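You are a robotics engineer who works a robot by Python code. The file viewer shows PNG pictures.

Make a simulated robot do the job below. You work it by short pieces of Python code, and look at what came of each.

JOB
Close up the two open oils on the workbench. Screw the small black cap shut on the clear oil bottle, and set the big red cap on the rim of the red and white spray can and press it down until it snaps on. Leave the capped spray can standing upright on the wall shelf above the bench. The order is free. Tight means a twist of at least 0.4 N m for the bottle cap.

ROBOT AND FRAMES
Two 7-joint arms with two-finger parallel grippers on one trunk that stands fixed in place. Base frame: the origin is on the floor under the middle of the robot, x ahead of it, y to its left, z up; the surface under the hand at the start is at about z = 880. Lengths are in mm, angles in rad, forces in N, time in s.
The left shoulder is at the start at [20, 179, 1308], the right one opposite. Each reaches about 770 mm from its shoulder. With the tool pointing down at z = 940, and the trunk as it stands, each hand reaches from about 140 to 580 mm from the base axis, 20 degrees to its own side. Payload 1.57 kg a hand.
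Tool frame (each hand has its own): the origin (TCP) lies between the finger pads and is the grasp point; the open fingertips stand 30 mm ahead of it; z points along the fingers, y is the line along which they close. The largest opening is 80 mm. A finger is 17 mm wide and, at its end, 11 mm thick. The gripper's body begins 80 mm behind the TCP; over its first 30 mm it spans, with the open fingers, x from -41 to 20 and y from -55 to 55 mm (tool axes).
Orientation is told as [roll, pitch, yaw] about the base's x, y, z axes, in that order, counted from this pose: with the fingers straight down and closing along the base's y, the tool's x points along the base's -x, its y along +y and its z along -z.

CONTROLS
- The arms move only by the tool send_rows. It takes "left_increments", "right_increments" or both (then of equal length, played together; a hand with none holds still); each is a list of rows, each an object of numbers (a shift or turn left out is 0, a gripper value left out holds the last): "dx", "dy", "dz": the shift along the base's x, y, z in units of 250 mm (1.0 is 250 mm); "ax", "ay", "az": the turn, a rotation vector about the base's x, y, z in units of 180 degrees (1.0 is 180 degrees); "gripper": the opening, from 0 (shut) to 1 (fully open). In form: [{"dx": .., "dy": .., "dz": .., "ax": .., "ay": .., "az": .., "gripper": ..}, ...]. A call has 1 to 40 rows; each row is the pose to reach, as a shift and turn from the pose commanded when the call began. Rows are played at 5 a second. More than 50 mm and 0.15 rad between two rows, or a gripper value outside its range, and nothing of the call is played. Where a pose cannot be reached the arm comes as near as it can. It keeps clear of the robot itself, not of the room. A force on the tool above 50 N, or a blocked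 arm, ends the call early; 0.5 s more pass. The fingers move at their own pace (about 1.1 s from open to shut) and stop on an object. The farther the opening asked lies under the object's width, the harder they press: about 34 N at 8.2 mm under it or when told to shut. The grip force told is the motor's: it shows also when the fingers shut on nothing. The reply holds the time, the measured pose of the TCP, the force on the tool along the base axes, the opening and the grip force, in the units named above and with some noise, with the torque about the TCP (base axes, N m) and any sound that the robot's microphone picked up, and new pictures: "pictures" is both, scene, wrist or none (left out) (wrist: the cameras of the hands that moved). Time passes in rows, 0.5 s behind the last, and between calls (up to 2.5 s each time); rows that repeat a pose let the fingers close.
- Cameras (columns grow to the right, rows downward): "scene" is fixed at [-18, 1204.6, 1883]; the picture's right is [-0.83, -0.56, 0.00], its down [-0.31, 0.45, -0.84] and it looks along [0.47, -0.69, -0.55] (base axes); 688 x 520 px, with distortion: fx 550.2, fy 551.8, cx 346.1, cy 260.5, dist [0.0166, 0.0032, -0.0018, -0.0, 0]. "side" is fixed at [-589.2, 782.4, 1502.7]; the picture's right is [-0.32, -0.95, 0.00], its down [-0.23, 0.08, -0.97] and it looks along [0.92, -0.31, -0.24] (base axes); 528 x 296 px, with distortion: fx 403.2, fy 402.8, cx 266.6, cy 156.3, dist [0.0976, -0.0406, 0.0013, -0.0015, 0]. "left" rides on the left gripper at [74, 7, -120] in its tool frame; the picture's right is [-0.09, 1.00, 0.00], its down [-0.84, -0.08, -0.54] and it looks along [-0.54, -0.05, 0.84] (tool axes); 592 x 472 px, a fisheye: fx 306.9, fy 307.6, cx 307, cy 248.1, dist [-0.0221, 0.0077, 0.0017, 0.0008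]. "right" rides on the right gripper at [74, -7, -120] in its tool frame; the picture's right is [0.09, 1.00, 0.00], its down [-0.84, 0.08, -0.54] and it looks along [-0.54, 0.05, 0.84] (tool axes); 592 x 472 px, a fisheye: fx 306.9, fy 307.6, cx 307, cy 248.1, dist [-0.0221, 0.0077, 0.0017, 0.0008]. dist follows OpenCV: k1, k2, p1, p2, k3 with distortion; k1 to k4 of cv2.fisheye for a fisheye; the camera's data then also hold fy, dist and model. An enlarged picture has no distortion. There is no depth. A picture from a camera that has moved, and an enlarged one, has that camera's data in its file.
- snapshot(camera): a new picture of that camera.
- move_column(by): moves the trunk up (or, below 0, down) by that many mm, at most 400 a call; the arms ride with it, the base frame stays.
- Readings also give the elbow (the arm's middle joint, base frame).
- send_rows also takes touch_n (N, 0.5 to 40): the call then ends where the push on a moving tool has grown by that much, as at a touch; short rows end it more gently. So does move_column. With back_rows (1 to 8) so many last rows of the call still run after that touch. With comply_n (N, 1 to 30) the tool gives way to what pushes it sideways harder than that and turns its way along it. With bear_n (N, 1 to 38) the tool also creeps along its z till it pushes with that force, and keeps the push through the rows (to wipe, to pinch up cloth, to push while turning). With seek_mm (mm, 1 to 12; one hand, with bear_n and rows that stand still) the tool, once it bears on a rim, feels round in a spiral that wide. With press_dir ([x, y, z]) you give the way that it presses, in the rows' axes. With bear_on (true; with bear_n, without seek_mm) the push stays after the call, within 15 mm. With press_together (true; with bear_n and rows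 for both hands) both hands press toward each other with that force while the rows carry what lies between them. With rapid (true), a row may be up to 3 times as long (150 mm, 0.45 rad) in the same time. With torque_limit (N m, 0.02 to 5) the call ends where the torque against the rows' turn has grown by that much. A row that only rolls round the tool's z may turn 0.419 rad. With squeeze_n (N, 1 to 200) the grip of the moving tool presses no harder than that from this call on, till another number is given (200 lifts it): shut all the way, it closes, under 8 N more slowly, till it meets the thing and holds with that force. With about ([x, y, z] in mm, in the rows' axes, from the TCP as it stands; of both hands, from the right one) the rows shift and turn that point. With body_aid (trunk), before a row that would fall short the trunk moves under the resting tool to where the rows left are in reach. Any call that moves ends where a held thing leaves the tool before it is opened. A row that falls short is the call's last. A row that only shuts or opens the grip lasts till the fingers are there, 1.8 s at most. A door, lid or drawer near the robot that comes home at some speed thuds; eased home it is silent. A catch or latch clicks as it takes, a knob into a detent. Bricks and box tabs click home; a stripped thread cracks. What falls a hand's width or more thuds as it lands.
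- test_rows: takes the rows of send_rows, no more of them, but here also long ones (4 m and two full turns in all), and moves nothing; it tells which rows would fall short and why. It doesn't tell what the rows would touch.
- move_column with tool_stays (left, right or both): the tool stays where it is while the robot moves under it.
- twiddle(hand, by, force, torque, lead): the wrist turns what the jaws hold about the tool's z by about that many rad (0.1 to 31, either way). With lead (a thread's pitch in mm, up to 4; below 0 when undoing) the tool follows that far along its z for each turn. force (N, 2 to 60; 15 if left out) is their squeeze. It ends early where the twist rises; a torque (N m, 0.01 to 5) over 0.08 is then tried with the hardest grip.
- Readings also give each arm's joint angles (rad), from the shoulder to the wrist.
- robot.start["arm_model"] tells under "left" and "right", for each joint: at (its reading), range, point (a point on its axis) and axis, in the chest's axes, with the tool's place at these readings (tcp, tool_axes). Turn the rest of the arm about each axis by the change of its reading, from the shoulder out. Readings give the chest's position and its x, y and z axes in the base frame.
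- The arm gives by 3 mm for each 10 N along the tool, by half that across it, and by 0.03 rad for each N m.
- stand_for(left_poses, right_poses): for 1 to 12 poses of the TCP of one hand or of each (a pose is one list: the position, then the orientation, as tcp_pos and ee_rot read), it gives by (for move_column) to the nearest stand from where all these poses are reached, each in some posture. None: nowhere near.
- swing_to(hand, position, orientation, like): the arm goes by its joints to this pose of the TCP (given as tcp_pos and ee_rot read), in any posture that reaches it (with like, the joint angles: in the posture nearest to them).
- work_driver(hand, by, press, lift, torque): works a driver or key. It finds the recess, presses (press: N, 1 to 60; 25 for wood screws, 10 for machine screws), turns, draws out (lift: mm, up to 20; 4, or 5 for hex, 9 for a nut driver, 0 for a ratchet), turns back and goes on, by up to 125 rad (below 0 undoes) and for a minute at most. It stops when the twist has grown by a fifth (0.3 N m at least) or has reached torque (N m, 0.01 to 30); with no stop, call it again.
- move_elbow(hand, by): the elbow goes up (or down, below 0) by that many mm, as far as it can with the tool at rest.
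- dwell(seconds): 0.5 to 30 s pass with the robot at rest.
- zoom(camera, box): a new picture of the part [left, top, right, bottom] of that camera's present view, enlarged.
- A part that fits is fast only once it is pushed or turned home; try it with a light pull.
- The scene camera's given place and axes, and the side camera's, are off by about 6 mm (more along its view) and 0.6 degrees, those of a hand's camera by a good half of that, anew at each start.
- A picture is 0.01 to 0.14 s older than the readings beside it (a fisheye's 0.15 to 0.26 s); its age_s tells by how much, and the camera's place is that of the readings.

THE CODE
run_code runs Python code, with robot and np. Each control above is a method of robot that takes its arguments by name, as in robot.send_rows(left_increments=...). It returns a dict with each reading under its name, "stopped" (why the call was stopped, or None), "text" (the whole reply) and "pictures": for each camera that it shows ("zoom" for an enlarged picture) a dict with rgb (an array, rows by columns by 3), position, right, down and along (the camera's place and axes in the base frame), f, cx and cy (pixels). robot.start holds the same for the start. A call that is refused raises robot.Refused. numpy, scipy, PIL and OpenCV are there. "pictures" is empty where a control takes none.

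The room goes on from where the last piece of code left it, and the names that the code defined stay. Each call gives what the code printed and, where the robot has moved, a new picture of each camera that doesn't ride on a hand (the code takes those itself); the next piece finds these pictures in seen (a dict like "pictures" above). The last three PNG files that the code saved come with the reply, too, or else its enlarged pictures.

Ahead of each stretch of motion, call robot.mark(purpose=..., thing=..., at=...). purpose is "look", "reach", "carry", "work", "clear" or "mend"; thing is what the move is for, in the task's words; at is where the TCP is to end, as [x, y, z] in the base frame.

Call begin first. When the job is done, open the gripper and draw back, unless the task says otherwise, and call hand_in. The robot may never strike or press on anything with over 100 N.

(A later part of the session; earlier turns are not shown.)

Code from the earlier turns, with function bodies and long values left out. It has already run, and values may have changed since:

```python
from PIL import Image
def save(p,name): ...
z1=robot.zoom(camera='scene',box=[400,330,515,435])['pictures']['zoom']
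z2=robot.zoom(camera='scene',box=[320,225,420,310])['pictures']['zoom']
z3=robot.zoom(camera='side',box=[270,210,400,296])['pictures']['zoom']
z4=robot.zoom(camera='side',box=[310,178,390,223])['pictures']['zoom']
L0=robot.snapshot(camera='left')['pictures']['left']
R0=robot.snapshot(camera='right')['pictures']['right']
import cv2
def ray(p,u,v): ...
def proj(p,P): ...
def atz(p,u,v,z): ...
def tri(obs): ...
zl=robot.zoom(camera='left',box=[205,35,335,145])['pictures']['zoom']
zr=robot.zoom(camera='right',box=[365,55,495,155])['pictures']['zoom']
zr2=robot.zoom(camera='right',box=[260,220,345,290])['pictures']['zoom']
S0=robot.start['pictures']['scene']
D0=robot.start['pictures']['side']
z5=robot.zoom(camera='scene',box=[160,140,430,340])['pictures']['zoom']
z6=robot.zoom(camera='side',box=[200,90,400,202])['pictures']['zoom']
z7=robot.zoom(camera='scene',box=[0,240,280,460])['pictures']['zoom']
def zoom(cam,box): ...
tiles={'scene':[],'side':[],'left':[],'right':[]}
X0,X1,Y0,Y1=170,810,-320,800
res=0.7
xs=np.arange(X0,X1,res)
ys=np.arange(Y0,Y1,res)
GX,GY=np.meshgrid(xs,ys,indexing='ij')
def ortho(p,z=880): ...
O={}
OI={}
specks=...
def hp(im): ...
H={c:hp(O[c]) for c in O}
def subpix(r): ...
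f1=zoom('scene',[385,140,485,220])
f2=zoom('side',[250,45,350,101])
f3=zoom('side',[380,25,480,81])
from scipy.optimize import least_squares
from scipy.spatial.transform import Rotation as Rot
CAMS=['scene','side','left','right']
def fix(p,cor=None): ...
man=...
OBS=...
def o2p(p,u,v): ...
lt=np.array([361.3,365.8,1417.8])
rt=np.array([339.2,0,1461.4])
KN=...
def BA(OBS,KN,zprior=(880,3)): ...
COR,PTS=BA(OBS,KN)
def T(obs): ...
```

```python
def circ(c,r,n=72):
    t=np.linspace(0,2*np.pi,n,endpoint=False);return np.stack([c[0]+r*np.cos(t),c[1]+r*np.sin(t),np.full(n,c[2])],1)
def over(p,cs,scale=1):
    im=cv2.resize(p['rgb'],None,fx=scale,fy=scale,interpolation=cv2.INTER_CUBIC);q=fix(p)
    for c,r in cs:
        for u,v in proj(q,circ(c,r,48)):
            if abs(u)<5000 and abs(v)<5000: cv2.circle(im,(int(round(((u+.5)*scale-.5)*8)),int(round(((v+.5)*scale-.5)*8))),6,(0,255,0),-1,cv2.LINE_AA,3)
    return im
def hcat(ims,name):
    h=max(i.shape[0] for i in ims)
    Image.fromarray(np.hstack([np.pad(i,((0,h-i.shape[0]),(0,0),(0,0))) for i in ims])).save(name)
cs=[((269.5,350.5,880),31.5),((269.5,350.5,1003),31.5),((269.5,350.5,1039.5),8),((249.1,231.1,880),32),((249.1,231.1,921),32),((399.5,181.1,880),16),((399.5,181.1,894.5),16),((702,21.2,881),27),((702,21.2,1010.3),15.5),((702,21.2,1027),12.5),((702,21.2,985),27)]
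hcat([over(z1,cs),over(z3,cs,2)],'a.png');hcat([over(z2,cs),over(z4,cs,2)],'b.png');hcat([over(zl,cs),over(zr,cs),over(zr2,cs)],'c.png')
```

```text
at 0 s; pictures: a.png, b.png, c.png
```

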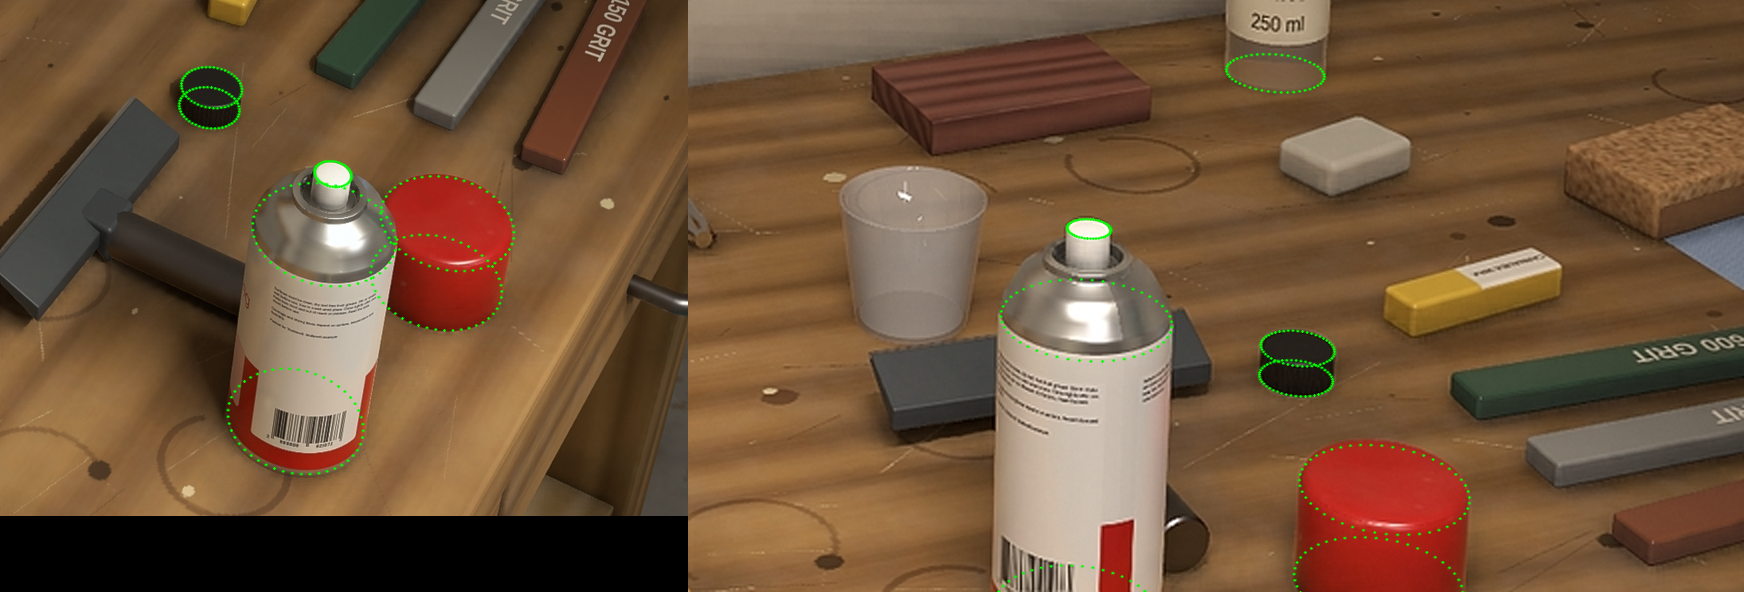

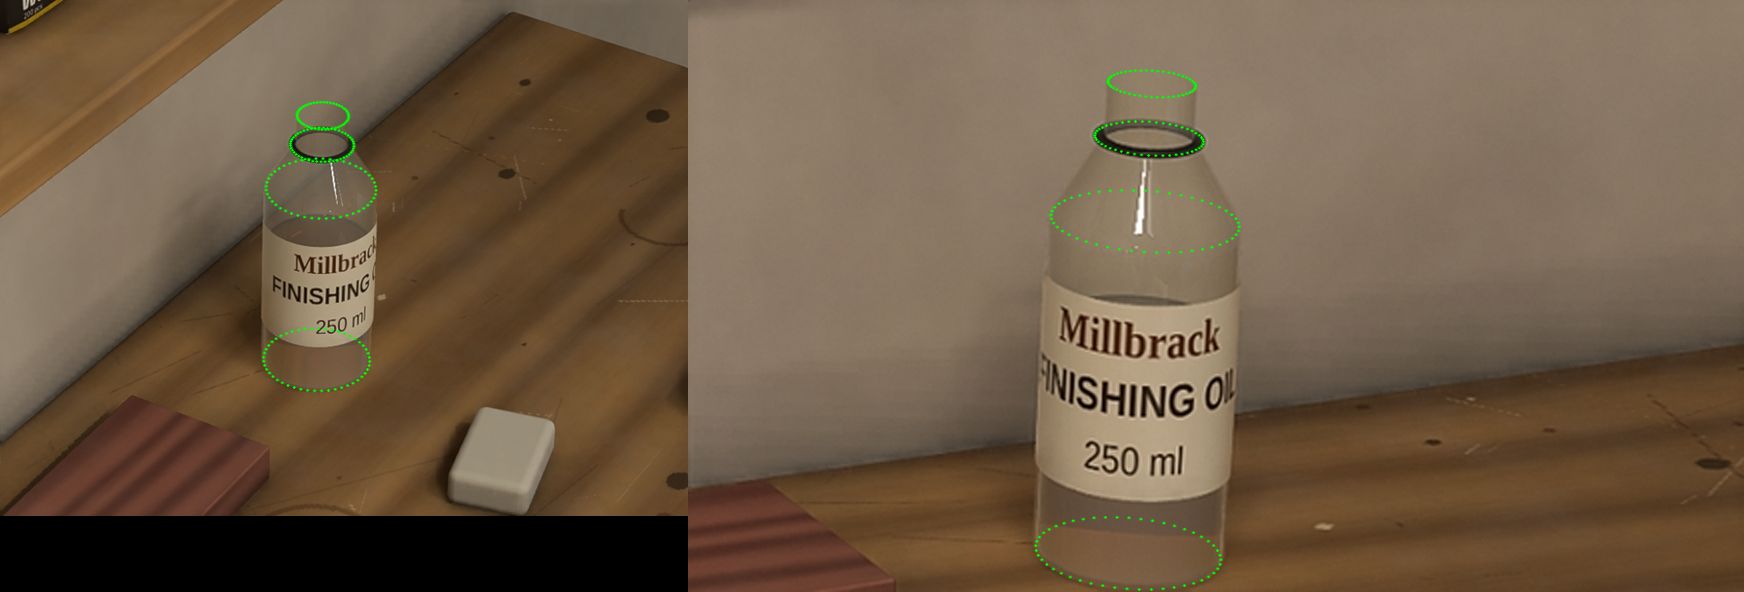

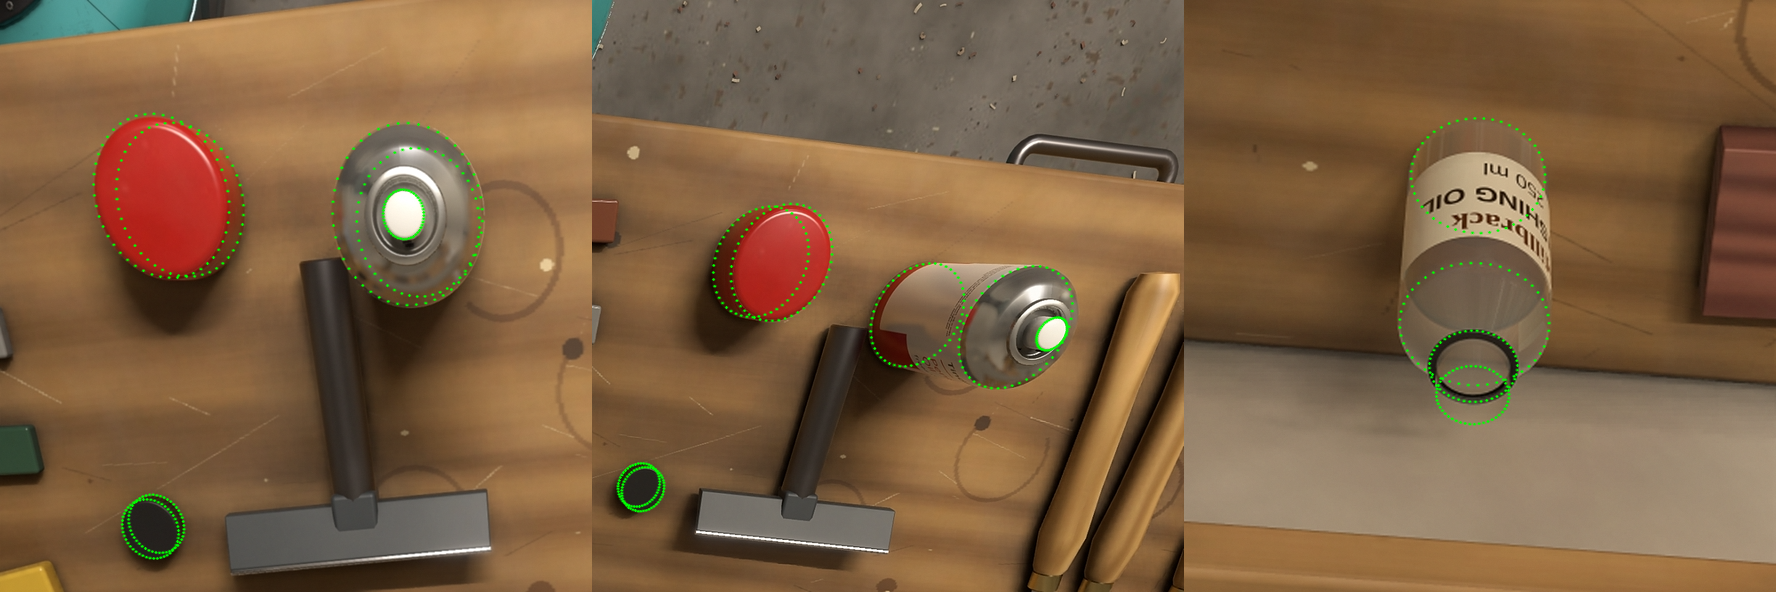

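```python
AM=robot.start['arm_model']
R00=np.diag([-1.,1,-1])
def rpy2R(r): return Rot.from_euler('xyz',r).as_matrix()@R00
def R2rpy(R): return Rot.from_matrix(R@R00.T).as_euler('xyz')
def FK(h,q,cz=1307.8):
    m=AM[h];R=np.eye(3);t=np.zeros(3);pts=[];axs=[]
    for i in range(7):
        p=np.array(m['point'][i]);a=np.array(m['axis'][i]);a=a/np.linalg.norm(a)
        pts.append(R@p+t);axs.append(R@a)
        Ri=Rot.from_rotvec(a*(q[i]-m['at'][i])).as_matrix()
        t=R@(p-Ri@p)+t;R=R@Ri
    off=np.array([0,0,cz])
    return R@np.array(m['tcp'])+t+off,R@np.array(m['tool_axes']).T,np.array(pts)+off,np.array(axs)
def IK(h,P,R,q0,cz,w=0.3):
    rg=np.array(AM[h]['range']);q0=np.clip(q0,rg[:,0]+1e-3,rg[:,1]-1e-3)
    def f(q):
        p,r,_,_=FK(h,q,cz);return np.r_[p-P,300*Rot.from_matrix(r@R.T).as_rotvec(),w*(q-q0)]
    s=least_squares(f,q0,bounds=(rg[:,0],rg[:,1]),max_nfev=60)
    return s.x,np.linalg.norm(s.fun[:6])
def ori(yaw,tilt,roll=0):
    # tilt: deg from straight down toward azimuth yaw; roll about tool z
    return Rot.from_euler('z',yaw,degrees=True).as_matrix()@Rot.from_euler('y',-tilt,degrees=True).as_matrix()@R00@Rot.from_euler('z',roll,degrees=True).as_matrix()
rng=np.random.default_rng(0)
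def sols(h,P,R,cz,n=14,q0=None):
    rg=np.array(AM[h]['range']);out=[]
    for k in range(n):
        q,e=IK(h,np.array(P,float),R,np.array(q0 if q0 is not None else AM[h]['at']) if k==0 else rng.uniform(rg[:,0],rg[:,1]),cz)
        if e<1: out.append((k,q))
    for k,q in out: print('  ',k,q.round(2),'elbow',FK(h,q,cz)[2][3].round(0))
for roll in (0,180):
    print('bottle roll',roll);sols('right',[702,21,940],ori(20,65,roll),1140)
print('black cap');sols('left',[399,181,912],ori(0,0),1140)
```

```text
bottle roll 0
   0 [ 1.48  0.14 -1.89  0.86 -2.56  0.36 -1.87] elbow [ 310. -192. 1105.]
   1 [ 1.5   0.13 -1.94  0.86  0.58 -0.35  1.33] elbow [ 311. -190. 1110.]
   7 [ 1.16  0.11 -1.08  0.86 -2.68  0.55 -2.56] elbow [ 293. -186. 1035.]
   8 [ 1.42  0.15 -1.74  0.86 -2.56  0.4  -2.01] elbow [ 308. -195. 1092.]
   9 [ 1.35  0.16 -1.56  0.86 -2.58  0.44 -2.18] elbow [ 305. -196. 1076.]
   10 [ 1.24  0.14 -1.29  0.86  0.51 -0.51  0.74] elbow [ 299. -193. 1052.]
   11 [ 1.13  0.09 -1.01  0.86  0.44 -0.56  0.52] elbow [ 291. -182. 1029.]
   12 [ 1.35  0.16 -1.57  0.86  0.56 -0.44  0.97] elbow [ 305. -196. 1077.]
bottle roll 180
   0 [ 1.41  0.15 -1.71  0.86 -2.56  0.41  1.1 ] elbow [ 308. -196. 1090.]
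   4 [ 0.94 -0.4   0.29  0.86 -0.05 -0.69  2.68] elbow [ 256.  -73. 1003.]
   5 [ 1.25  0.14 -1.31  0.86  0.52 -0.5  -2.38] elbow [ 299. -193. 1054.]
   6 [ 1.55  0.1  -2.07  0.86 -2.58  0.32  1.48] elbow [ 312. -185. 1121.]
   12 [ 1.46  0.14 -1.84  0.86 -2.56  0.38  1.23] elbow [ 310. -193. 1102.]
black cap
   0 [-0.9   2.57  0.55  1.87  2.04 -0.9   0.83] elbow [ 232.  325. 1278.]
   5 [ 1.02  0.77 -0.9   1.87  1.26 -1.92  0.91] elbow [ 221.  366. 1038.]
   9 [ 1.62  0.89 -1.7   1.87  1.58 -1.48  0.98] elbow [ 226.  387. 1147.]
   11 [ 1.45  0.89 -1.48  1.87  1.5  -1.59  0.97] elbow [ 224.  387. 1118.]
at 0 s; pictures: none, as the robot has not moved
```

```python
def pose(P,R): return [float(x) for x in P]+[float(x) for x in R2rpy(R)]
Lp=[([399.5,181,912],ori(90,0)),([505,150,1065],ori(90,0)),([249,231,915],ori(70,0)),([269.5,350.5,1100],ori(70,0)),([269.5,350.5,1035],ori(70,0))]
Rp=[([702,21,948],ori(20,72,180)),([505,150,948],ori(35,72,180)),([269.5,350.5,950],ori(70,72,180)),([690,70,1295],ori(22,72,180))]
print(robot.stand_for(left_poses=[pose(*a) for a in Lp],right_poses=[pose(*a) for a in Rp])['text'])
cz=1168
q=np.array([1.7,0.89,-1.7,1.87,1.58,-1.48,2.5])
for P,R in [([399.5,181,1000],ori(90,0))]+Lp:
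    q,e=IK('left',np.array(P),R,q,cz);print(P,q.round(2),round(e,1),FK('left',q,cz)[2][3].round())
q=np.array([1.46,0.14,-1.84,0.86,-2.56,0.38,1.23])
for P,R in Rp:
    q,e=IK('right',np.array(P),R,q,cz);print(P,q.round(2),round(e,1),FK('right',q,cz)[2][[3,5]].round().tolist())
qa=np.array(AM['left']['at']);qb,_=IK('left',np.array([399.5,181,1000]),ori(90,0),np.array([1.9,0.89,-1.9,1.87,1.58,-1.48,2.5]),cz)
print(qb)
for s in np.linspace(0,1,9):
    p,r,pts,_=FK('left',qa+(qb-qa)*s,cz);print(p.round(),r[:,2].round(2),pts[3].round())
o,d=ray(fix(z6),345,215);print('bracket',o+d*(794-o[0])/d[0])
print('rest',T([(z1,137,98),(zl,231,574),(zr,104,532)]),T([(z1,179,134),(zl,226,515),(zr,108,490)]))
print('cup',T([(z3,112,97),(S0,368,350),o2p(L0,905,509),o2p(R0,957,516)]))
print('cork',T([o2p(S0,330,440),o2p(L0,362,420),o2p(R0,385,424)]))
```

```text
by: None
[399.5, 181, 1000] [ 1.76  0.88 -1.67  1.85  1.7  -1.58  2.54] 0.0 [ 224.  386. 1204.]
[399.5, 181, 912] [ 1.59  0.88 -1.76  1.85  1.54 -1.4   2.55] 0.0 [ 228.  385. 1167.]
[505, 150, 1065] [ 1.81  0.5  -1.62  1.18  1.74 -1.72  2.25] 0.0 [ 281.  295. 1231.]
[249, 231, 915] [ 1.61  1.36 -1.81  2.47  1.42 -1.44  2.34] 0.0 [ 108.  458. 1164.]
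[269.5, 350.5, 1100] [ 2.04  1.52 -1.52  2.07  1.86 -2.01  1.84] 0.0 [  59.  468. 1189.]
[269.5, 350.5, 1035] [ 1.94  1.6  -1.63  2.17  1.73 -1.82  1.81] 0.0 [  39.  471. 1173.]
[702, 21, 948] [ 0.95 -0.02 -0.62  0.82 -2.86  0.41  0.22] 5.6 [[269.0, -158.0, 1016.0], [518.0, -52.0, 1014.0]]
[505, 150, 948] [ 0.22 -0.4  -0.28  1.65 -2.86  0.8  -0.56] 28.7 [[105.0, -58.0, 916.0], [353.0, 12.0, 996.0]]
[269.5, 350.5, 950] [ 0.1  -0.4  -0.94  1.67 -2.86  0.84 -0.41] 12.5 [[62.0, -44.0, 912.0], [212.0, 157.0, 1010.0]]
[690, 70, 1295] [ 1.66 -0.2  -0.46  0.63 -2.72  0.96  0.16] 0.0 [[300.0, -110.0, 1219.0], [505.0, -5.0, 1360.0]]
[ 1.89   0.866 -1.843  1.854  1.761 -1.49   2.523]
[ 361.  366. 1308.] [ 0.  0. -1.] [ 126.  342. 1386.]
[ 300.  464. 1279.] [ 0.06 -0.05 -1.  ] [  62.  393. 1363.]
[ 258.  518. 1207.] [ 0.09 -0.16 -0.98] [  18.  433. 1314.]
[ 254.  521. 1116.] [ 0.08 -0.29 -0.95] [   5.  459. 1252.]
[ 285.  477. 1038.] [ 0.03 -0.4  -0.92] [  26.  471. 1195.]
[332. 398. 993.] [-0.04 -0.43 -0.9 ] [  71.  467. 1157.]
[372. 308. 980.] [-0.09 -0.38 -0.92] [ 130.  450. 1150.]
[393. 229. 987.] [-0.09 -0.22 -0.97] [ 184.  421. 1175.]
[ 399.  181. 1000.] [ 0.  0. -1.] [ 221.  383. 1226.]
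bracket [ 794.      35.183 1053.466]
rest (array([423.7, 225.2, 908.9]), [1.8, 1.6, 0.2]) (array([396.1, 225.2, 896. ]), [0.7, 1.1, 0.7])
cup (array([507.4, 321. , 939.7]), [1.2, 1.2, 0.3, 0.6])
cork (array([459.1, -48.4, 904.1]), [1.1, 1.2, 0.1])
at 0 s; pictures: scene, side
```

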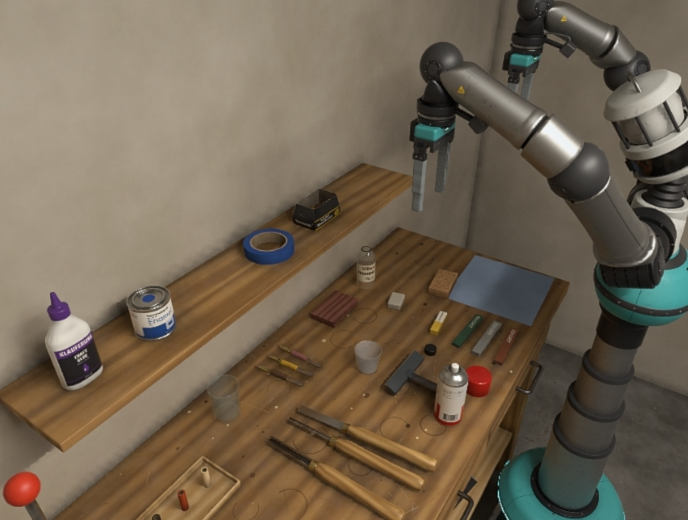

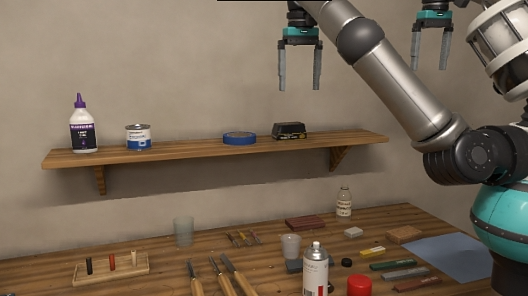

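```python
for a in Lp: print('L',a[0],robot.stand_for(left_poses=[pose(*a)])['text'])
for a in Rp: print('R',a[0],robot.stand_for(right_poses=[pose(*a)])['text'])
for yaw,tilt in ((80,72),(95,72),(80,55),(95,55)):
    print('R can',yaw,tilt,robot.stand_for(right_poses=[pose([269.5,350.5,950],ori(yaw,tilt,180))])['text'])
for P,yaw in (([505,150,948],50),([505,100,948],40),([505,100,948],55),([510,40,948],35)):
    print('R st',P,yaw,robot.stand_for(right_poses=[pose(P,ori(yaw,72,180)),pose([702,21,948],ori(25,72,180))],left_poses=[pose([P[0],P[1],1070],ori(90,0))])['text'])
    sols('right',P,ori(yaw,72,180),1168,n=8)
print('can');sols('right',[269.5,350.5,950],ori(90,72,180),1168,n=10)
```

```text
L [399.5, 181, 912] by: 0.0
L [505, 150, 1065] by: 0.0
L [249, 231, 915] by: 0.0
L [269.5, 350.5, 1100] by: 0.0
L [269.5, 350.5, 1035] by: 0.0
R [702, 21, 948] by: -300.0
R [505, 150, 948] by: -100.0
R [269.5, 350.5, 950] by: -100.0
R [690, 70, 1295] by: 0.0
R can 80 72 by: -100.0
R can 95 72 by: -200.0
R can 80 55 by: -100.0
R can 95 55 by: -200.0
R st [505, 150, 948] 50 by: -200.0
   0 [ 1.34  0.33 -1.8   1.62 -0.12 -0.46 -1.56] elbow [ 295. -247. 1095.]
   3 [ 0.93  0.32 -1.27  1.62 -2.82  0.51  0.68] elbow [ 254. -244. 1005.]
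   4 [ 1.61  0.21 -2.18  1.62  2.74  0.55  2.22] elbow [ 310. -217. 1164.]
   5 [ 0.31 -0.39 -0.22  1.62  0.46 -1.    2.41] elbow [129. -63. 923.]
   6 [ 1.65  0.18 -2.24  1.62 -0.43 -0.57 -0.82] elbow [ 311. -209. 1175.]
R st [505, 100, 948] 40 by: -200.0
   0 [ 1.37  0.43 -1.86  1.78 -0.16 -0.69 -1.45] elbow [ 289. -275. 1104.]
   1 [ 0.25 -0.25 -0.3   1.78 -2.81  0.93 -0.47] elbow [115. -99. 903.]
   2 [ 0.49  0.18 -0.74  1.78 -2.86  0.76  0.21] elbow [ 175. -212.  922.]
   3 [ 0.49  0.18 -0.74  1.78 -2.86  0.76  0.21] elbow [ 175. -212.  922.]
   4 [ 0.35 -0.02 -0.51  1.78  0.33 -0.84  3.  ] elbow [ 143. -159.  903.]
   6 [ 1.38  0.42 -1.87  1.78 -0.16 -0.69 -1.43] elbow [ 290. -274. 1107.]
   7 [ 1.66  0.28 -2.24  1.78  2.86  0.77  2.18] elbow [ 306. -239. 1176.]
R st [505, 100, 948] 55 by: -200.0
   0 [ 1.31  0.5  -1.75  1.67 -0.09 -0.26 -1.67] elbow [ 278. -296. 1094.]
   1 [ 0.34 -0.4  -0.01  1.67  0.6  -1.22  2.19] elbow [135. -65. 924.]
   2 [ 0.66  0.33 -0.84  1.67  0.86 -0.61  3.  ] elbow [ 208. -254.  956.]
   3 [ 0.82  0.43 -1.08  1.67 -2.34  0.47  0.11] elbow [ 229. -279.  990.]
   6 [ 0.66  0.33 -0.84  1.67  0.86 -0.61  3.  ] elbow [ 208. -254.  956.]
R st [510, 40, 948] 35 by: None
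   0 [ 1.38  0.58 -1.89  1.88 -0.2  -0.73 -1.4 ] elbow [ 273. -315. 1111.]
   2 [ 1.59  0.49 -2.15  1.88  2.86  0.78  2.03] elbow [ 288. -296. 1157.]
   3 [ 0.44  0.3  -0.67  1.88 -2.86  0.78  0.26] elbow [ 161. -248.  921.]
   5 [ 0.18 -0.4  -0.05  1.88  0.35 -1.05  2.42] elbow [ 97. -64. 910.]
   7 [ 0.32  0.12 -0.47  1.88 -2.81  0.85 -0.05] elbow [ 136. -200.  900.]
can
   0 [ 1.33 -0.16 -1.88  1.54  0.02 -0.2  -1.77] elbow [ 293. -107. 1093.]
   1 [ 1.77 -0.4  -2.31  1.54 -0.91 -0.5  -0.27] elbow [ 279.  -46. 1200.]
   2 [ 0.98 -0.11 -1.53  1.54 -2.28  0.39  0.12] elbow [ 259. -119. 1010.]
   4 [ 0.28 -0.4  -0.84  1.54  0.74 -1.02  2.4 ] elbow [109. -46. 923.]
   6 [ 1.4  -0.18 -1.95  1.54  2.86  0.21  1.75] elbow [ 296. -101. 1110.]
   8 [ 1.01 -0.11 -1.56  1.54 -2.29  0.38  0.16] elbow [ 262. -119. 1015.]
   9 [ 1.02 -0.11 -1.57  1.54 -2.31  0.36  0.2 ] elbow [ 265. -119. 1019.]
at 0 s; pictures: scene, side
```

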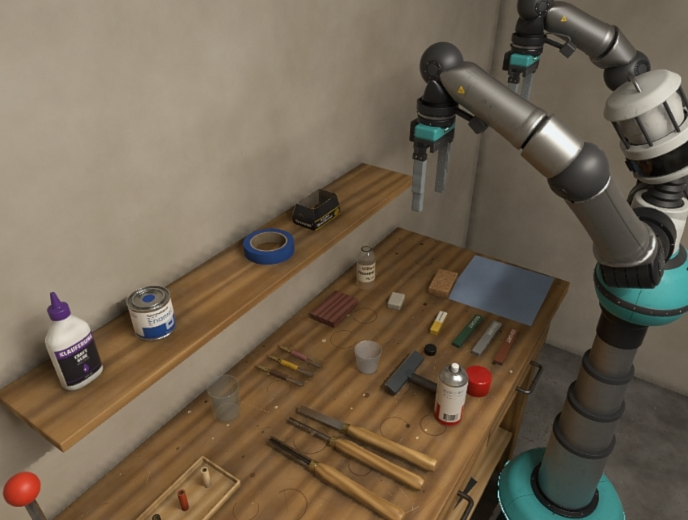

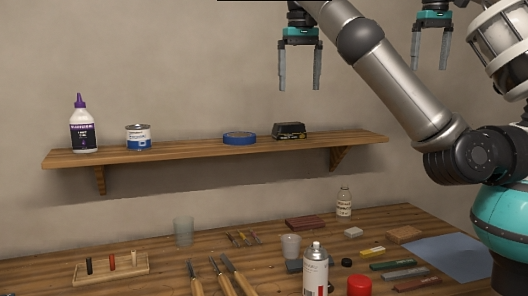

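```python
cz=1128
qa=np.array(AM['right']['at'])
for P,yaw in (([520,-50,1010],22),([580,-30,990],22)):
    qb,e=IK('right',np.array(P,float),ori(yaw,72,180),np.array([1.45,0.5,-1.85,1.7,-0.1,-0.7,-1.5]),cz);print(qb,e)
    for s in np.linspace(0,1,11):
        p,r,pts,_=FK('right',qa+(qb-qa)*s,cz);print(p.round(),r[:,2].round(2),'cam',(p+r@[74,-7,-120]).round(),pts[3].round())
qa=np.array(AM['left']['at']);qb,e=IK('left',np.array([400,260,1100]),ori(80,0),np.array([2.2,0.89,-1.9,1.87,1.58,-1.48,2.5]),cz)
print(qb,e)
for s in np.linspace(0,1,9):
    p,r,pts,_=FK('left',qa+(qb-qa)*s,cz);print(p.round(),r[:,2].round(2),pts[3].round())
q=qb
for P,R in Lp:
    q,e=IK('left',np.array(P),R,q,cz);print(P,q.round(2),round(e,1),FK('left',q,cz)[2][3].round())
```

```text
[ 1.636  0.808 -1.845  2.119  0.151 -0.899 -1.54 ] 0.00034797525102709054
[ 339.   -0. 1311.] [ 0.  0. -1.] cam [ 265.   -8. 1431.] [ 161. -151. 1383.]
[ 379.   33. 1269.] [-0.01  0.23 -0.97] cam [ 305.    2. 1385.] [ 187. -174. 1368.]
[ 407.   67. 1234.] [-0.01  0.46 -0.89] cam [ 335.   15. 1344.] [ 211. -198. 1349.]
[ 430.   95. 1209.] [ 0.    0.66 -0.75] cam [ 357.   28. 1309.] [ 231. -221. 1327.]
[ 452.  114. 1190.] [ 0.06  0.81 -0.59] cam [ 376.   37. 1281.] [ 247. -245. 1301.]
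[ 474.  120. 1174.] [ 0.16  0.89 -0.42] cam [ 394.   39. 1258.] [ 258. -268. 1274.]
[ 497.  111. 1155.] [ 0.31  0.91 -0.28] cam [ 411.   33. 1236.] [ 264. -290. 1245.]
[ 517.   88. 1130.] [ 0.49  0.85 -0.19] cam [ 426.   17. 1212.] [ 266. -312. 1216.]
[ 531.   52. 1096.] [ 0.66  0.73 -0.17] cam [ 437.   -7. 1184.] [ 262. -333. 1187.]
[ 533.    5. 1055.] [ 0.8   0.56 -0.22] cam [ 440.  -40. 1152.] [ 254. -352. 1160.]
[ 520.  -50. 1010.] [ 0.88  0.36 -0.31] cam [ 433.  -78. 1117.] [ 241. -371. 1135.]
[ 1.591  0.648 -1.847  1.819  0.135 -0.759 -1.521] 0.00022773925920896397
[ 339.   -0. 1311.] [ 0.  0. -1.] cam [ 265.   -8. 1431.] [ 161. -151. 1383.]
[ 380.   35. 1271.] [-0.    0.23 -0.97] cam [ 306.    5. 1387.] [ 188. -170. 1367.]
[ 412.   71. 1238.] [-0.    0.45 -0.89] cam [ 339.   20. 1348.] [ 213. -188. 1348.]
[ 440.  100. 1213.] [ 0.01  0.65 -0.76] cam [ 366.   35. 1314.] [ 235. -207. 1325.]
[ 468.  121. 1194.] [ 0.07  0.8  -0.6 ] cam [ 391.   47. 1286.] [ 253. -226. 1299.]
[ 496.  129. 1176.] [ 0.17  0.88 -0.44] cam [ 415.   51. 1262.] [ 266. -245. 1272.]
[ 526.  123. 1155.] [ 0.32  0.9  -0.3 ] cam [ 440.   47. 1237.] [ 276. -264. 1242.]
[ 554.  102. 1127.] [ 0.49  0.85 -0.21] cam [ 463.   33. 1210.] [ 281. -282. 1212.]
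[ 575.   68. 1089.] [ 0.66  0.73 -0.18] cam [ 481.   10. 1177.] [ 281. -299. 1182.]
[ 586.   23. 1042.] [ 0.8   0.56 -0.22] cam [ 493.  -21. 1139.] [ 277. -317. 1153.]
[580. -30. 990.] [ 0.88  0.36 -0.31] cam [ 493.  -58. 1097.] [ 269. -333. 1125.]
[ 2.203  0.943 -1.834  1.611  1.947 -1.81   2.061] 0.00039908996962200664
[ 361.  366. 1268.] [ 0.  0. -1.] [ 126.  342. 1346.]
[ 289.  461. 1257.] [ 0.09 -0.07 -0.99] [  54.  391. 1327.]
[ 238.  515. 1199.] [ 0.14 -0.21 -0.97] [   5.  430. 1278.]
[ 230.  524. 1122.] [ 0.16 -0.37 -0.92] [  -9.  457. 1216.]
[ 262.  491. 1059.] [ 0.11 -0.49 -0.86] [  12.  470. 1162.]
[ 313.  429. 1030.] [ 0.02 -0.54 -0.84] [  59.  469. 1132.]
[ 360.  358. 1035.] [-0.06 -0.47 -0.88] [ 115.  456. 1136.]
[ 388.  297. 1061.] [-0.08 -0.28 -0.96] [ 160.  432. 1174.]
[ 400.  260. 1100.] [ 0.  0. -1.] [ 180.  399. 1236.]
[399.5, 181, 912] [ 1.85  0.85 -1.96  1.87  1.7  -1.35  2.53] 0.0 [ 226.  381. 1176.]
[505, 150, 1065] [ 1.98  0.46 -1.8   1.1   1.91 -1.7   2.19] 0.0 [ 274.  283. 1231.]
[249, 231, 915] [ 1.89  1.36 -1.92  2.49  1.58 -1.49  2.33] 0.0 [ 105.  459. 1145.]
[269.5, 350.5, 1100] [ 2.84  1.41 -2.27  1.99  1.97 -2.01  1.82] 0.0 [  57.  463. 1187.]
[269.5, 350.5, 1035] [ 2.77  1.55 -2.34  2.12  1.82 -1.92  1.83] 0.0 [  48.  470. 1146.]
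at 0 s; pictures: none, as the robot has not moved
```

```python
def show(r,hs=('left','right')):
    global last;last=r
    print('t',r['time'],'stopped:',r['stopped'],'chest',r.get('chest position'))
    for h in hs: print(h,r[h+'_tcp_pos'],r[h+'_ee_rot'],'F',r[h+'_wrist_force'],'M',r[h+'_ft_torque'],'gap',r[h+'_finger_gap'],r[h+'_grasp_force'],'q',r[h+'_joint angles'],'elb',r[h+'_elbow'])
    ex=[l for l in r['text'].split('\n') if not l.startswith(('left_','right_','time','chest','trunk'))]
    if ex: print(ex)
robot.mark(purpose='reach',thing='small black cap',at=[399.5,181,912])
qb,e=IK('left',np.array([400,320,1250.]),ori(80,0),np.array([2.15,0.95,-1.85,1.7,1.9,-1.75,2.0]),1307.8);print(qb,e)
r=robot.swing_to(hand='left',position=[400,320,1250],orientation=list(R2rpy(ori(80,0))),like=[float(x) for x in qb]);show(r)
robot.mark(purpose='reach',thing='clear oil bottle',at=[702,21,948])
r=robot.move_column(by=-180);show(r)
```

```text
[ 2.168  1.074 -1.871  1.59   1.854 -1.796  1.902] 8.818304235581981e-05
t 5.2 stopped: None chest [-0.1, -0.4, 1307.6]
left [400.7, 320.5, 1249.5] [0.0, 0.007, 1.401] F [0.5, 0.2, -0.2] M [0.05, -0.01, -0.02] gap 80.0 0.2 q [2.108, 1.082, -1.787, 1.588, 1.831, -1.824, 1.911] elb [161.7, 420.4, 1382.1]
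right [339.2, 0.4, 1491.6] [0.0, -0.001, -0.002] F [0.4, 0.7, -0.3] M [0.03, -0.02, -0.01] gap 80.2 0.0 q [2.684, -0.016, -2.154, 0.813, -0.41, 2.014, -2.388] elb [161.3, -151.9, 1560.8]
t 8.0 stopped: None chest [-0.4, -1.4, 1129.5]
left [400.1, 321.2, 1070.4] [-0.002, 0.004, 1.401] F [-0.3, 1.1, 1.4] M [0.0, 0.02, -0.01] gap 80.0 0.0 q [2.108, 1.082, -1.785, 1.587, 1.831, -1.826, 1.909] elb [161.7, 424.5, 1206.7]
right [338.7, -0.6, 1312.0] [0.0, -0.001, 0.0] F [0.2, -0.7, 0.5] M [-0.01, 0.01, 0.0] gap 80.2 0.1 q [2.69, -0.019, -2.169, 0.813, -0.4, 2.011, -2.395] elb [157.5, -150.3, 1381.7]
at 8 s; pictures: scene, side
```

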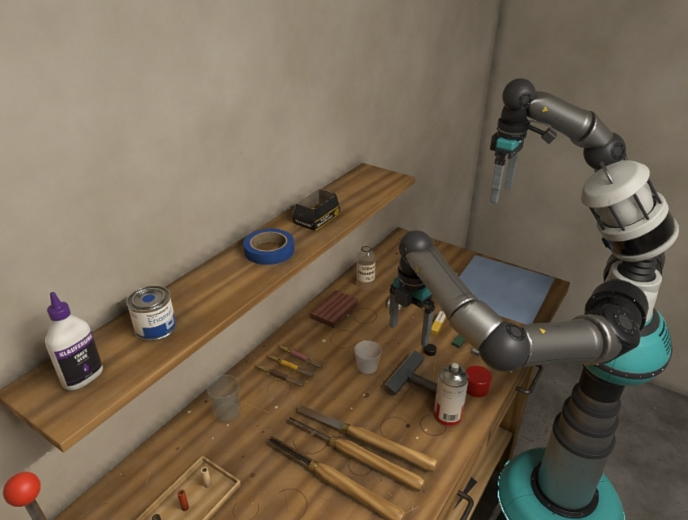

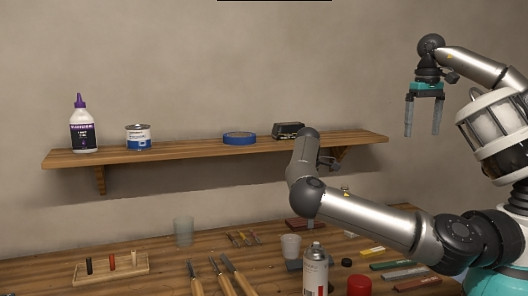

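```python
def snap(cam):
    p=robot.snapshot(camera=cam)['pictures'][cam];p['cam']=cam;return p
qb,e=IK('right',np.array([566,-42,990.]),ori(25,72,180),np.array([1.5,0.65,-1.85,1.85,0.1,-0.75,-1.5]),1129);print(qb,e)
r=robot.swing_to(hand='right',position=[566,-42,990],orientation=list(R2rpy(ori(25,72,180))),like=[float(x) for x in qb]);show(r)
L1=snap('left');R1=snap('right')
def zat(cam,P,half,base=None):
    u,v=proj(fix(base or snap(cam)),P)[0];h,w=dict(scene=(520,688),side=(296,528),left=(472,592),right=(472,592))[cam]
    hw=half*(w/h if cam in('scene','side') else 1)
    return zoom(cam,[max(0,u-hw),max(0,v-half),min(w,u+hw),min(h,v+half)])
a=zat('left',[399.5,181,890],40,L1);b=zat('right',[702,21,955],110,R1)
hcat([L1['rgb'],R1['rgb']],'a.png');hcat([over(a,cs),over(b,cs)],'b.png')
```

```text
[ 1.585  0.729 -1.845  1.881  0.115 -0.695 -1.546] 7.949031702124137e-05
t 12.1 stopped: None chest [-0.5, -1.4, 1129.3]
left [398.2, 321.0, 1070.8] [0.0, 0.004, 1.401] F [0.1, 0.6, 0.8] M [-0.03, 0.02, -0.01] gap 80.0 0.1 q [2.107, 1.082, -1.787, 1.587, 1.831, -1.824, 1.909] elb [161.7, 424.5, 1206.7]
right [565.7, -43.7, 990.6] [-0.001, 1.258, -2.708] F [0.1, 0.6, 0.4] M [-0.02, 0.02, -0.02] gap 80.2 0.0 q [1.581, 0.733, -1.84, 1.883, 0.115, -0.695, -1.552] elb [255.1, -351.9, 1121.0]
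at 12 s; pictures: scene, side, a.png, b.png
```

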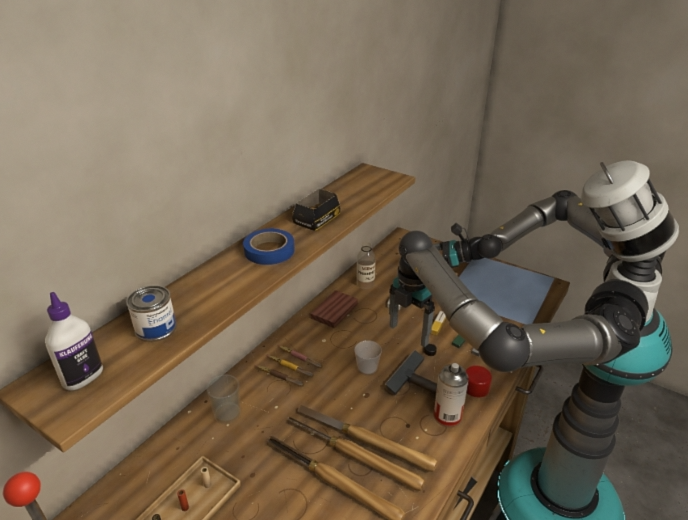

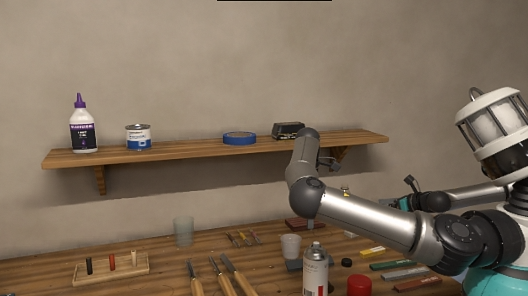

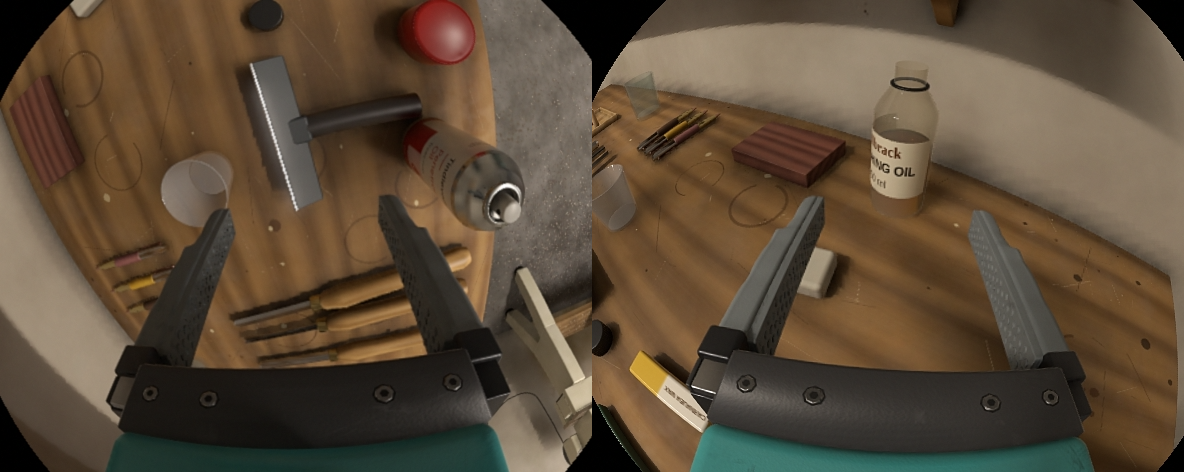

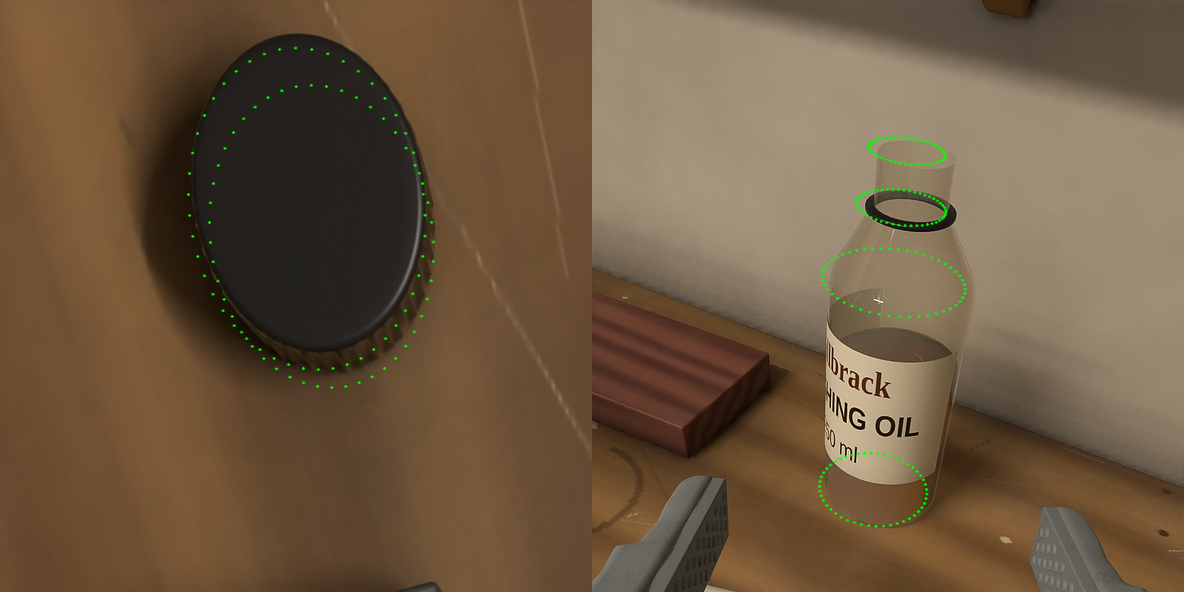

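```python
REF={}
for o in OBS:
    if o[3][0]=='s' and o[0]['cam']=='right': REF[o[3]]=o
def patch(p,c,half,rs=0.5):
    g=np.arange(-half,half+1)*rs;gx,gy=np.meshgrid(g,g,indexing='ij')
    P=np.stack([c[0]+gx.ravel(),c[1]+gy.ravel(),np.full(gx.size,c[2])],1)
    uv=proj(fix(p),P).astype(np.float32).reshape(*gx.shape,2)
    return hp(cv2.remap(p['rgb'],uv[...,0],uv[...,1],cv2.INTER_LINEAR,borderMode=cv2.BORDER_REPLICATE))
def match(base):
    out=[]
    for n,o in REF.items():
        if n not in PTS: continue
        c=atz(fix(o[0]),o[1],o[2],PTS[n][2])
        if (c-base['position'])@base['along']<0.5*np.linalg.norm(c-base['position']): continue
        u,v=proj(fix(base),c)[0]
        if not(25<u<567 and 25<v<447): continue
        p=zat(base['cam'],c,40,base)
        a,b,mx=subpix(cv2.matchTemplate(patch(p,c,44),patch(o[0],c,44)[26:-26,26:-26],cv2.TM_CCOEFF_NORMED))
        if mx>0.85:
            d=np.array([(b-26)*.5,(a-26)*.5,0]);q=proj(fix(p),c+d)[0];out.append((p,q[0],q[1],n));print(base['cam'],n,d[:2].round(1),round(mx,2))
    return out
new=match(L1)+match(R1)+[(b,910.5-592,211,'ring'),(a,307,190,'bk')]
print(L1['position'],a['position'],R1['position'],b['position'])
OBS2=OBS+new
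COR,PTS=BA(OBS2,KN)
for c in CAMS: print(c,COR[c][:3],np.degrees(COR[c][3:]))
print({k:PTS[k] for k in man})
print(atz(fix(b),910.5-592,211,PTS['ring'][2]),atz(fix(a),307,190,PTS['bk'][2]))
save(L1,'a.png')
```

```text
left s5 [-1.2 -1.4] 0.99
left s7 [-1.1 -1.6] 1.0
left s8 [-1.2 -1.7] 0.99
left s9 [-2.1 -1.2] 0.99
left s10 [-1.6 -1.8] 0.98
left s19 [-1.  -1.5] 0.99
left s22 [-1.5 -2.1] 1.0
right s5 [ 3.3 -3.4] 0.99
right s9 [ 2.1 -4.1] 0.99
right s10 [ 5.8 -5.6] 0.98
right s13 [ 0.3 -3.3] 0.98
right s14 [-1.3 -2. ] 0.99
right s15 [ 0.  -3.4] 1.0
right s16 [ 6.  -6.2] 0.99
right s18 [ 7.2 -6.4] 0.94
[ 379.5  248.3 1191.1] [ 379.5  248.3 1191.1] [ 479.1  -74.9 1095.8] [ 479.1  -74.9 1095.8]
zb 878.8352695794182 rms 0.6843148319194272 max 3.5886092685721973 known [1.084 0.787 1.579 1.032 0.572 1.764 0.999 0.325 1.68  0.059 1.649 0.513]
scene [ 1.706 -3.617  1.62 ] [-0.351  0.072 -0.051]
side [ 1.863 -3.582  4.012] [-0.116  0.281 -0.05 ]
left [-0.859 -2.914 -0.022] [-0.414  0.168 -0.01 ]
right [ 0.54  -1.394 -0.977] [-0.073 -0.116 -0.274]
{'noz': array([ 269.481,  349.136, 1038.975]), 'bk': array([399.961, 178.928, 893.926]), 'ring': array([ 703.138,   19.122, 1009.9  ])}
[ 702.374   18.847 1009.9  ] [399.982 178.218 893.926]
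at 12 s; pictures: a.png
```

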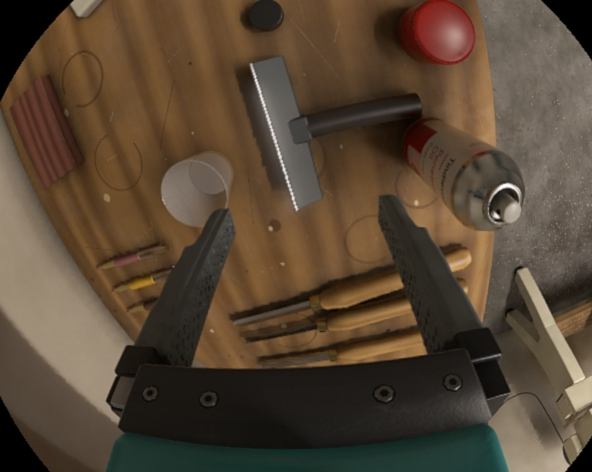

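```python
from scipy.interpolate import PchipInterpolator
from scipy.spatial.transform import Slerp
CMD={'left':(np.array([400,320,1070.]),ori(80,0),80.),'right':(np.array([566,-42,990.]),ori(25,72,180),80.)}
def path(h,wps,n,ease=True):
    # wps: list of (fraction, P, R or None, gap or None)
    P0,R0_,g0=CMD[h];ts=[0];Ps=[P0];Rs=[R0_];gs=[g0]
    for t,P,R,g in wps:
        ts.append(t);Ps.append(Ps[-1] if P is None else np.array(P,float));Rs.append(Rs[-1] if R is None else R);gs.append(gs[-1] if g is None else g)
    s=np.arange(1,n+1)/n
    if ease: s=0.35*s+0.65*(3*s**2-2*s**3)
    s=np.clip(s,0,1)
    PP=PchipInterpolator(ts,np.array(Ps))(s);RR=Slerp(ts,Rot.from_matrix(Rs))(s);gg=np.interp(s,ts,gs)
    rows=[]
    for P,R,g in zip(PP,RR,gg):
        d=(P-P0)/250;a=(R*Rot.from_matrix(R0_).inv()).as_rotvec()/np.pi
        row=dict(dx=float(d[0]),dy=float(d[1]),dz=float(d[2]),ax=float(a[0]),ay=float(a[1]),az=float(a[2]))
        if max(gs)!=min(gs): row['gripper']=float(np.clip(g/80,0,1))
        rows.append(row)
    return rows,(Ps[-1],Rs[-1],gs[-1])
def meas(r,h): return np.array(r[h+'_tcp_pos'],float),rpy2R(r[h+'_ee_rot'])
def go(n,left=None,right=None,test=False,ease=True,**kw):
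    args={};end={}
    for h,w in (('left',left),('right',right)):
        if w: args[h+'_increments'],end[h]=path(h,w,n,ease)
    if test: print(robot.test_rows(**args)['text']);return
    r=robot.send_rows(**args,**kw);show(r)
    for h in end: CMD[h]=end[h] if not r['stopped'] else (*meas(r,h),end[h][2])
    return r
wl=[(0.75,[400,186,985],ori(90,0),52),(1,[400,179,940],None,None)]
wr=[(1,[702.5,19,948],None,None)]
go(10,wl,wr,test=True)
ST=np.array([505,140.])
go(30,[(0.2,[400,186,985],ori(90,0),52),(.3,[400,179,912],None,None),(.6,[410,179,1070],None,None),(1,[*ST,1068],None,None)],[(.3,[702.5,19,948],None,None),(.45,[695,19,985],None,None),(.85,[*ST,980],ori(45,72,180),None),(1,[*ST,948],None,None)],test=True)
```

```text
every row is in reach
every row is in reach
at 12 s; pictures: scene, side
```

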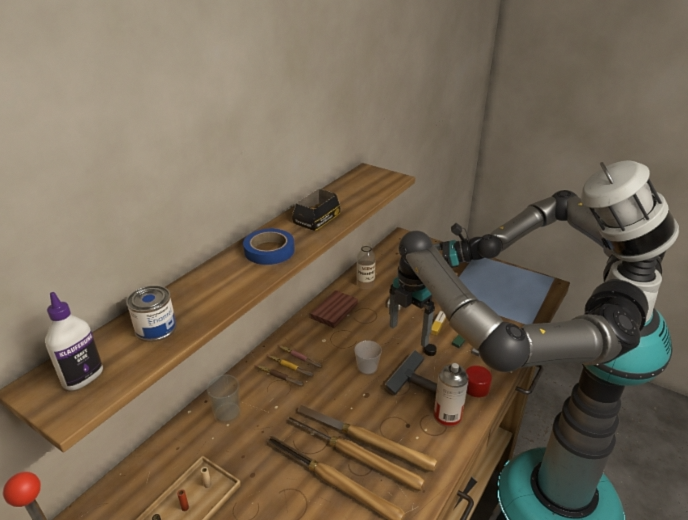

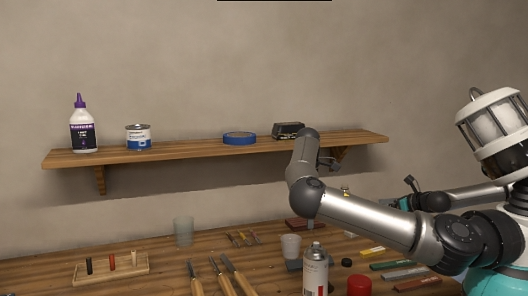

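```python
robot.mark(purpose='reach',thing='clear oil bottle and small black cap',at=[702.5,19,948])
wl=[(0.78,[400,188,990],ori(90,0),52),(1,[400,179,955],None,None)]
r=go(11,wl,wr)
L2=snap('left');R2=snap('right')
a2=zat('left',[400,179,905],75,L2);b2=zat('right',[702,19,975],150,R2)
cs=[((400,179,879.5),15.5),((400,179,894.5),15.5),((702.5,19,1010),15.5),((702.5,19,1026),12.5),((702.5,19,962),27.5)]
hcat([L2['rgb'],over(R2,cs)],'a.png');hcat([over(a2,cs),over(b2,cs)],'b.png')
```

```text
t 14.6 stopped: None chest [-0.4, -1.2, 1130.0]
left [400.2, 178.7, 954.3] [-0.001, -0.004, 1.567] F [-0.3, 0.1, -0.7] M [0.04, 0.0, 0.0] gap 52.2 0.0 q [1.876, 0.859, -1.847, 1.855, 1.747, -1.482, 2.531] elb [223.8, 383.1, 1183.5]
right [702.2, 19.2, 948.5] [-0.001, 1.256, -2.706] F [-0.4, -0.6, 1.1] M [-0.04, 0.01, 0.03] gap 80.2 0.1 q [1.464, 0.206, -1.852, 0.918, 0.18, -0.26, -1.564] elb [306.9, -212.5, 1092.0]
["left joints allow a turn about the tool's z of: [5.411, -0.524]", "right joints allow a turn about the tool's z of: [4.887, -2.618]"]
at 15 s; pictures: scene, side, a.png, b.png
```

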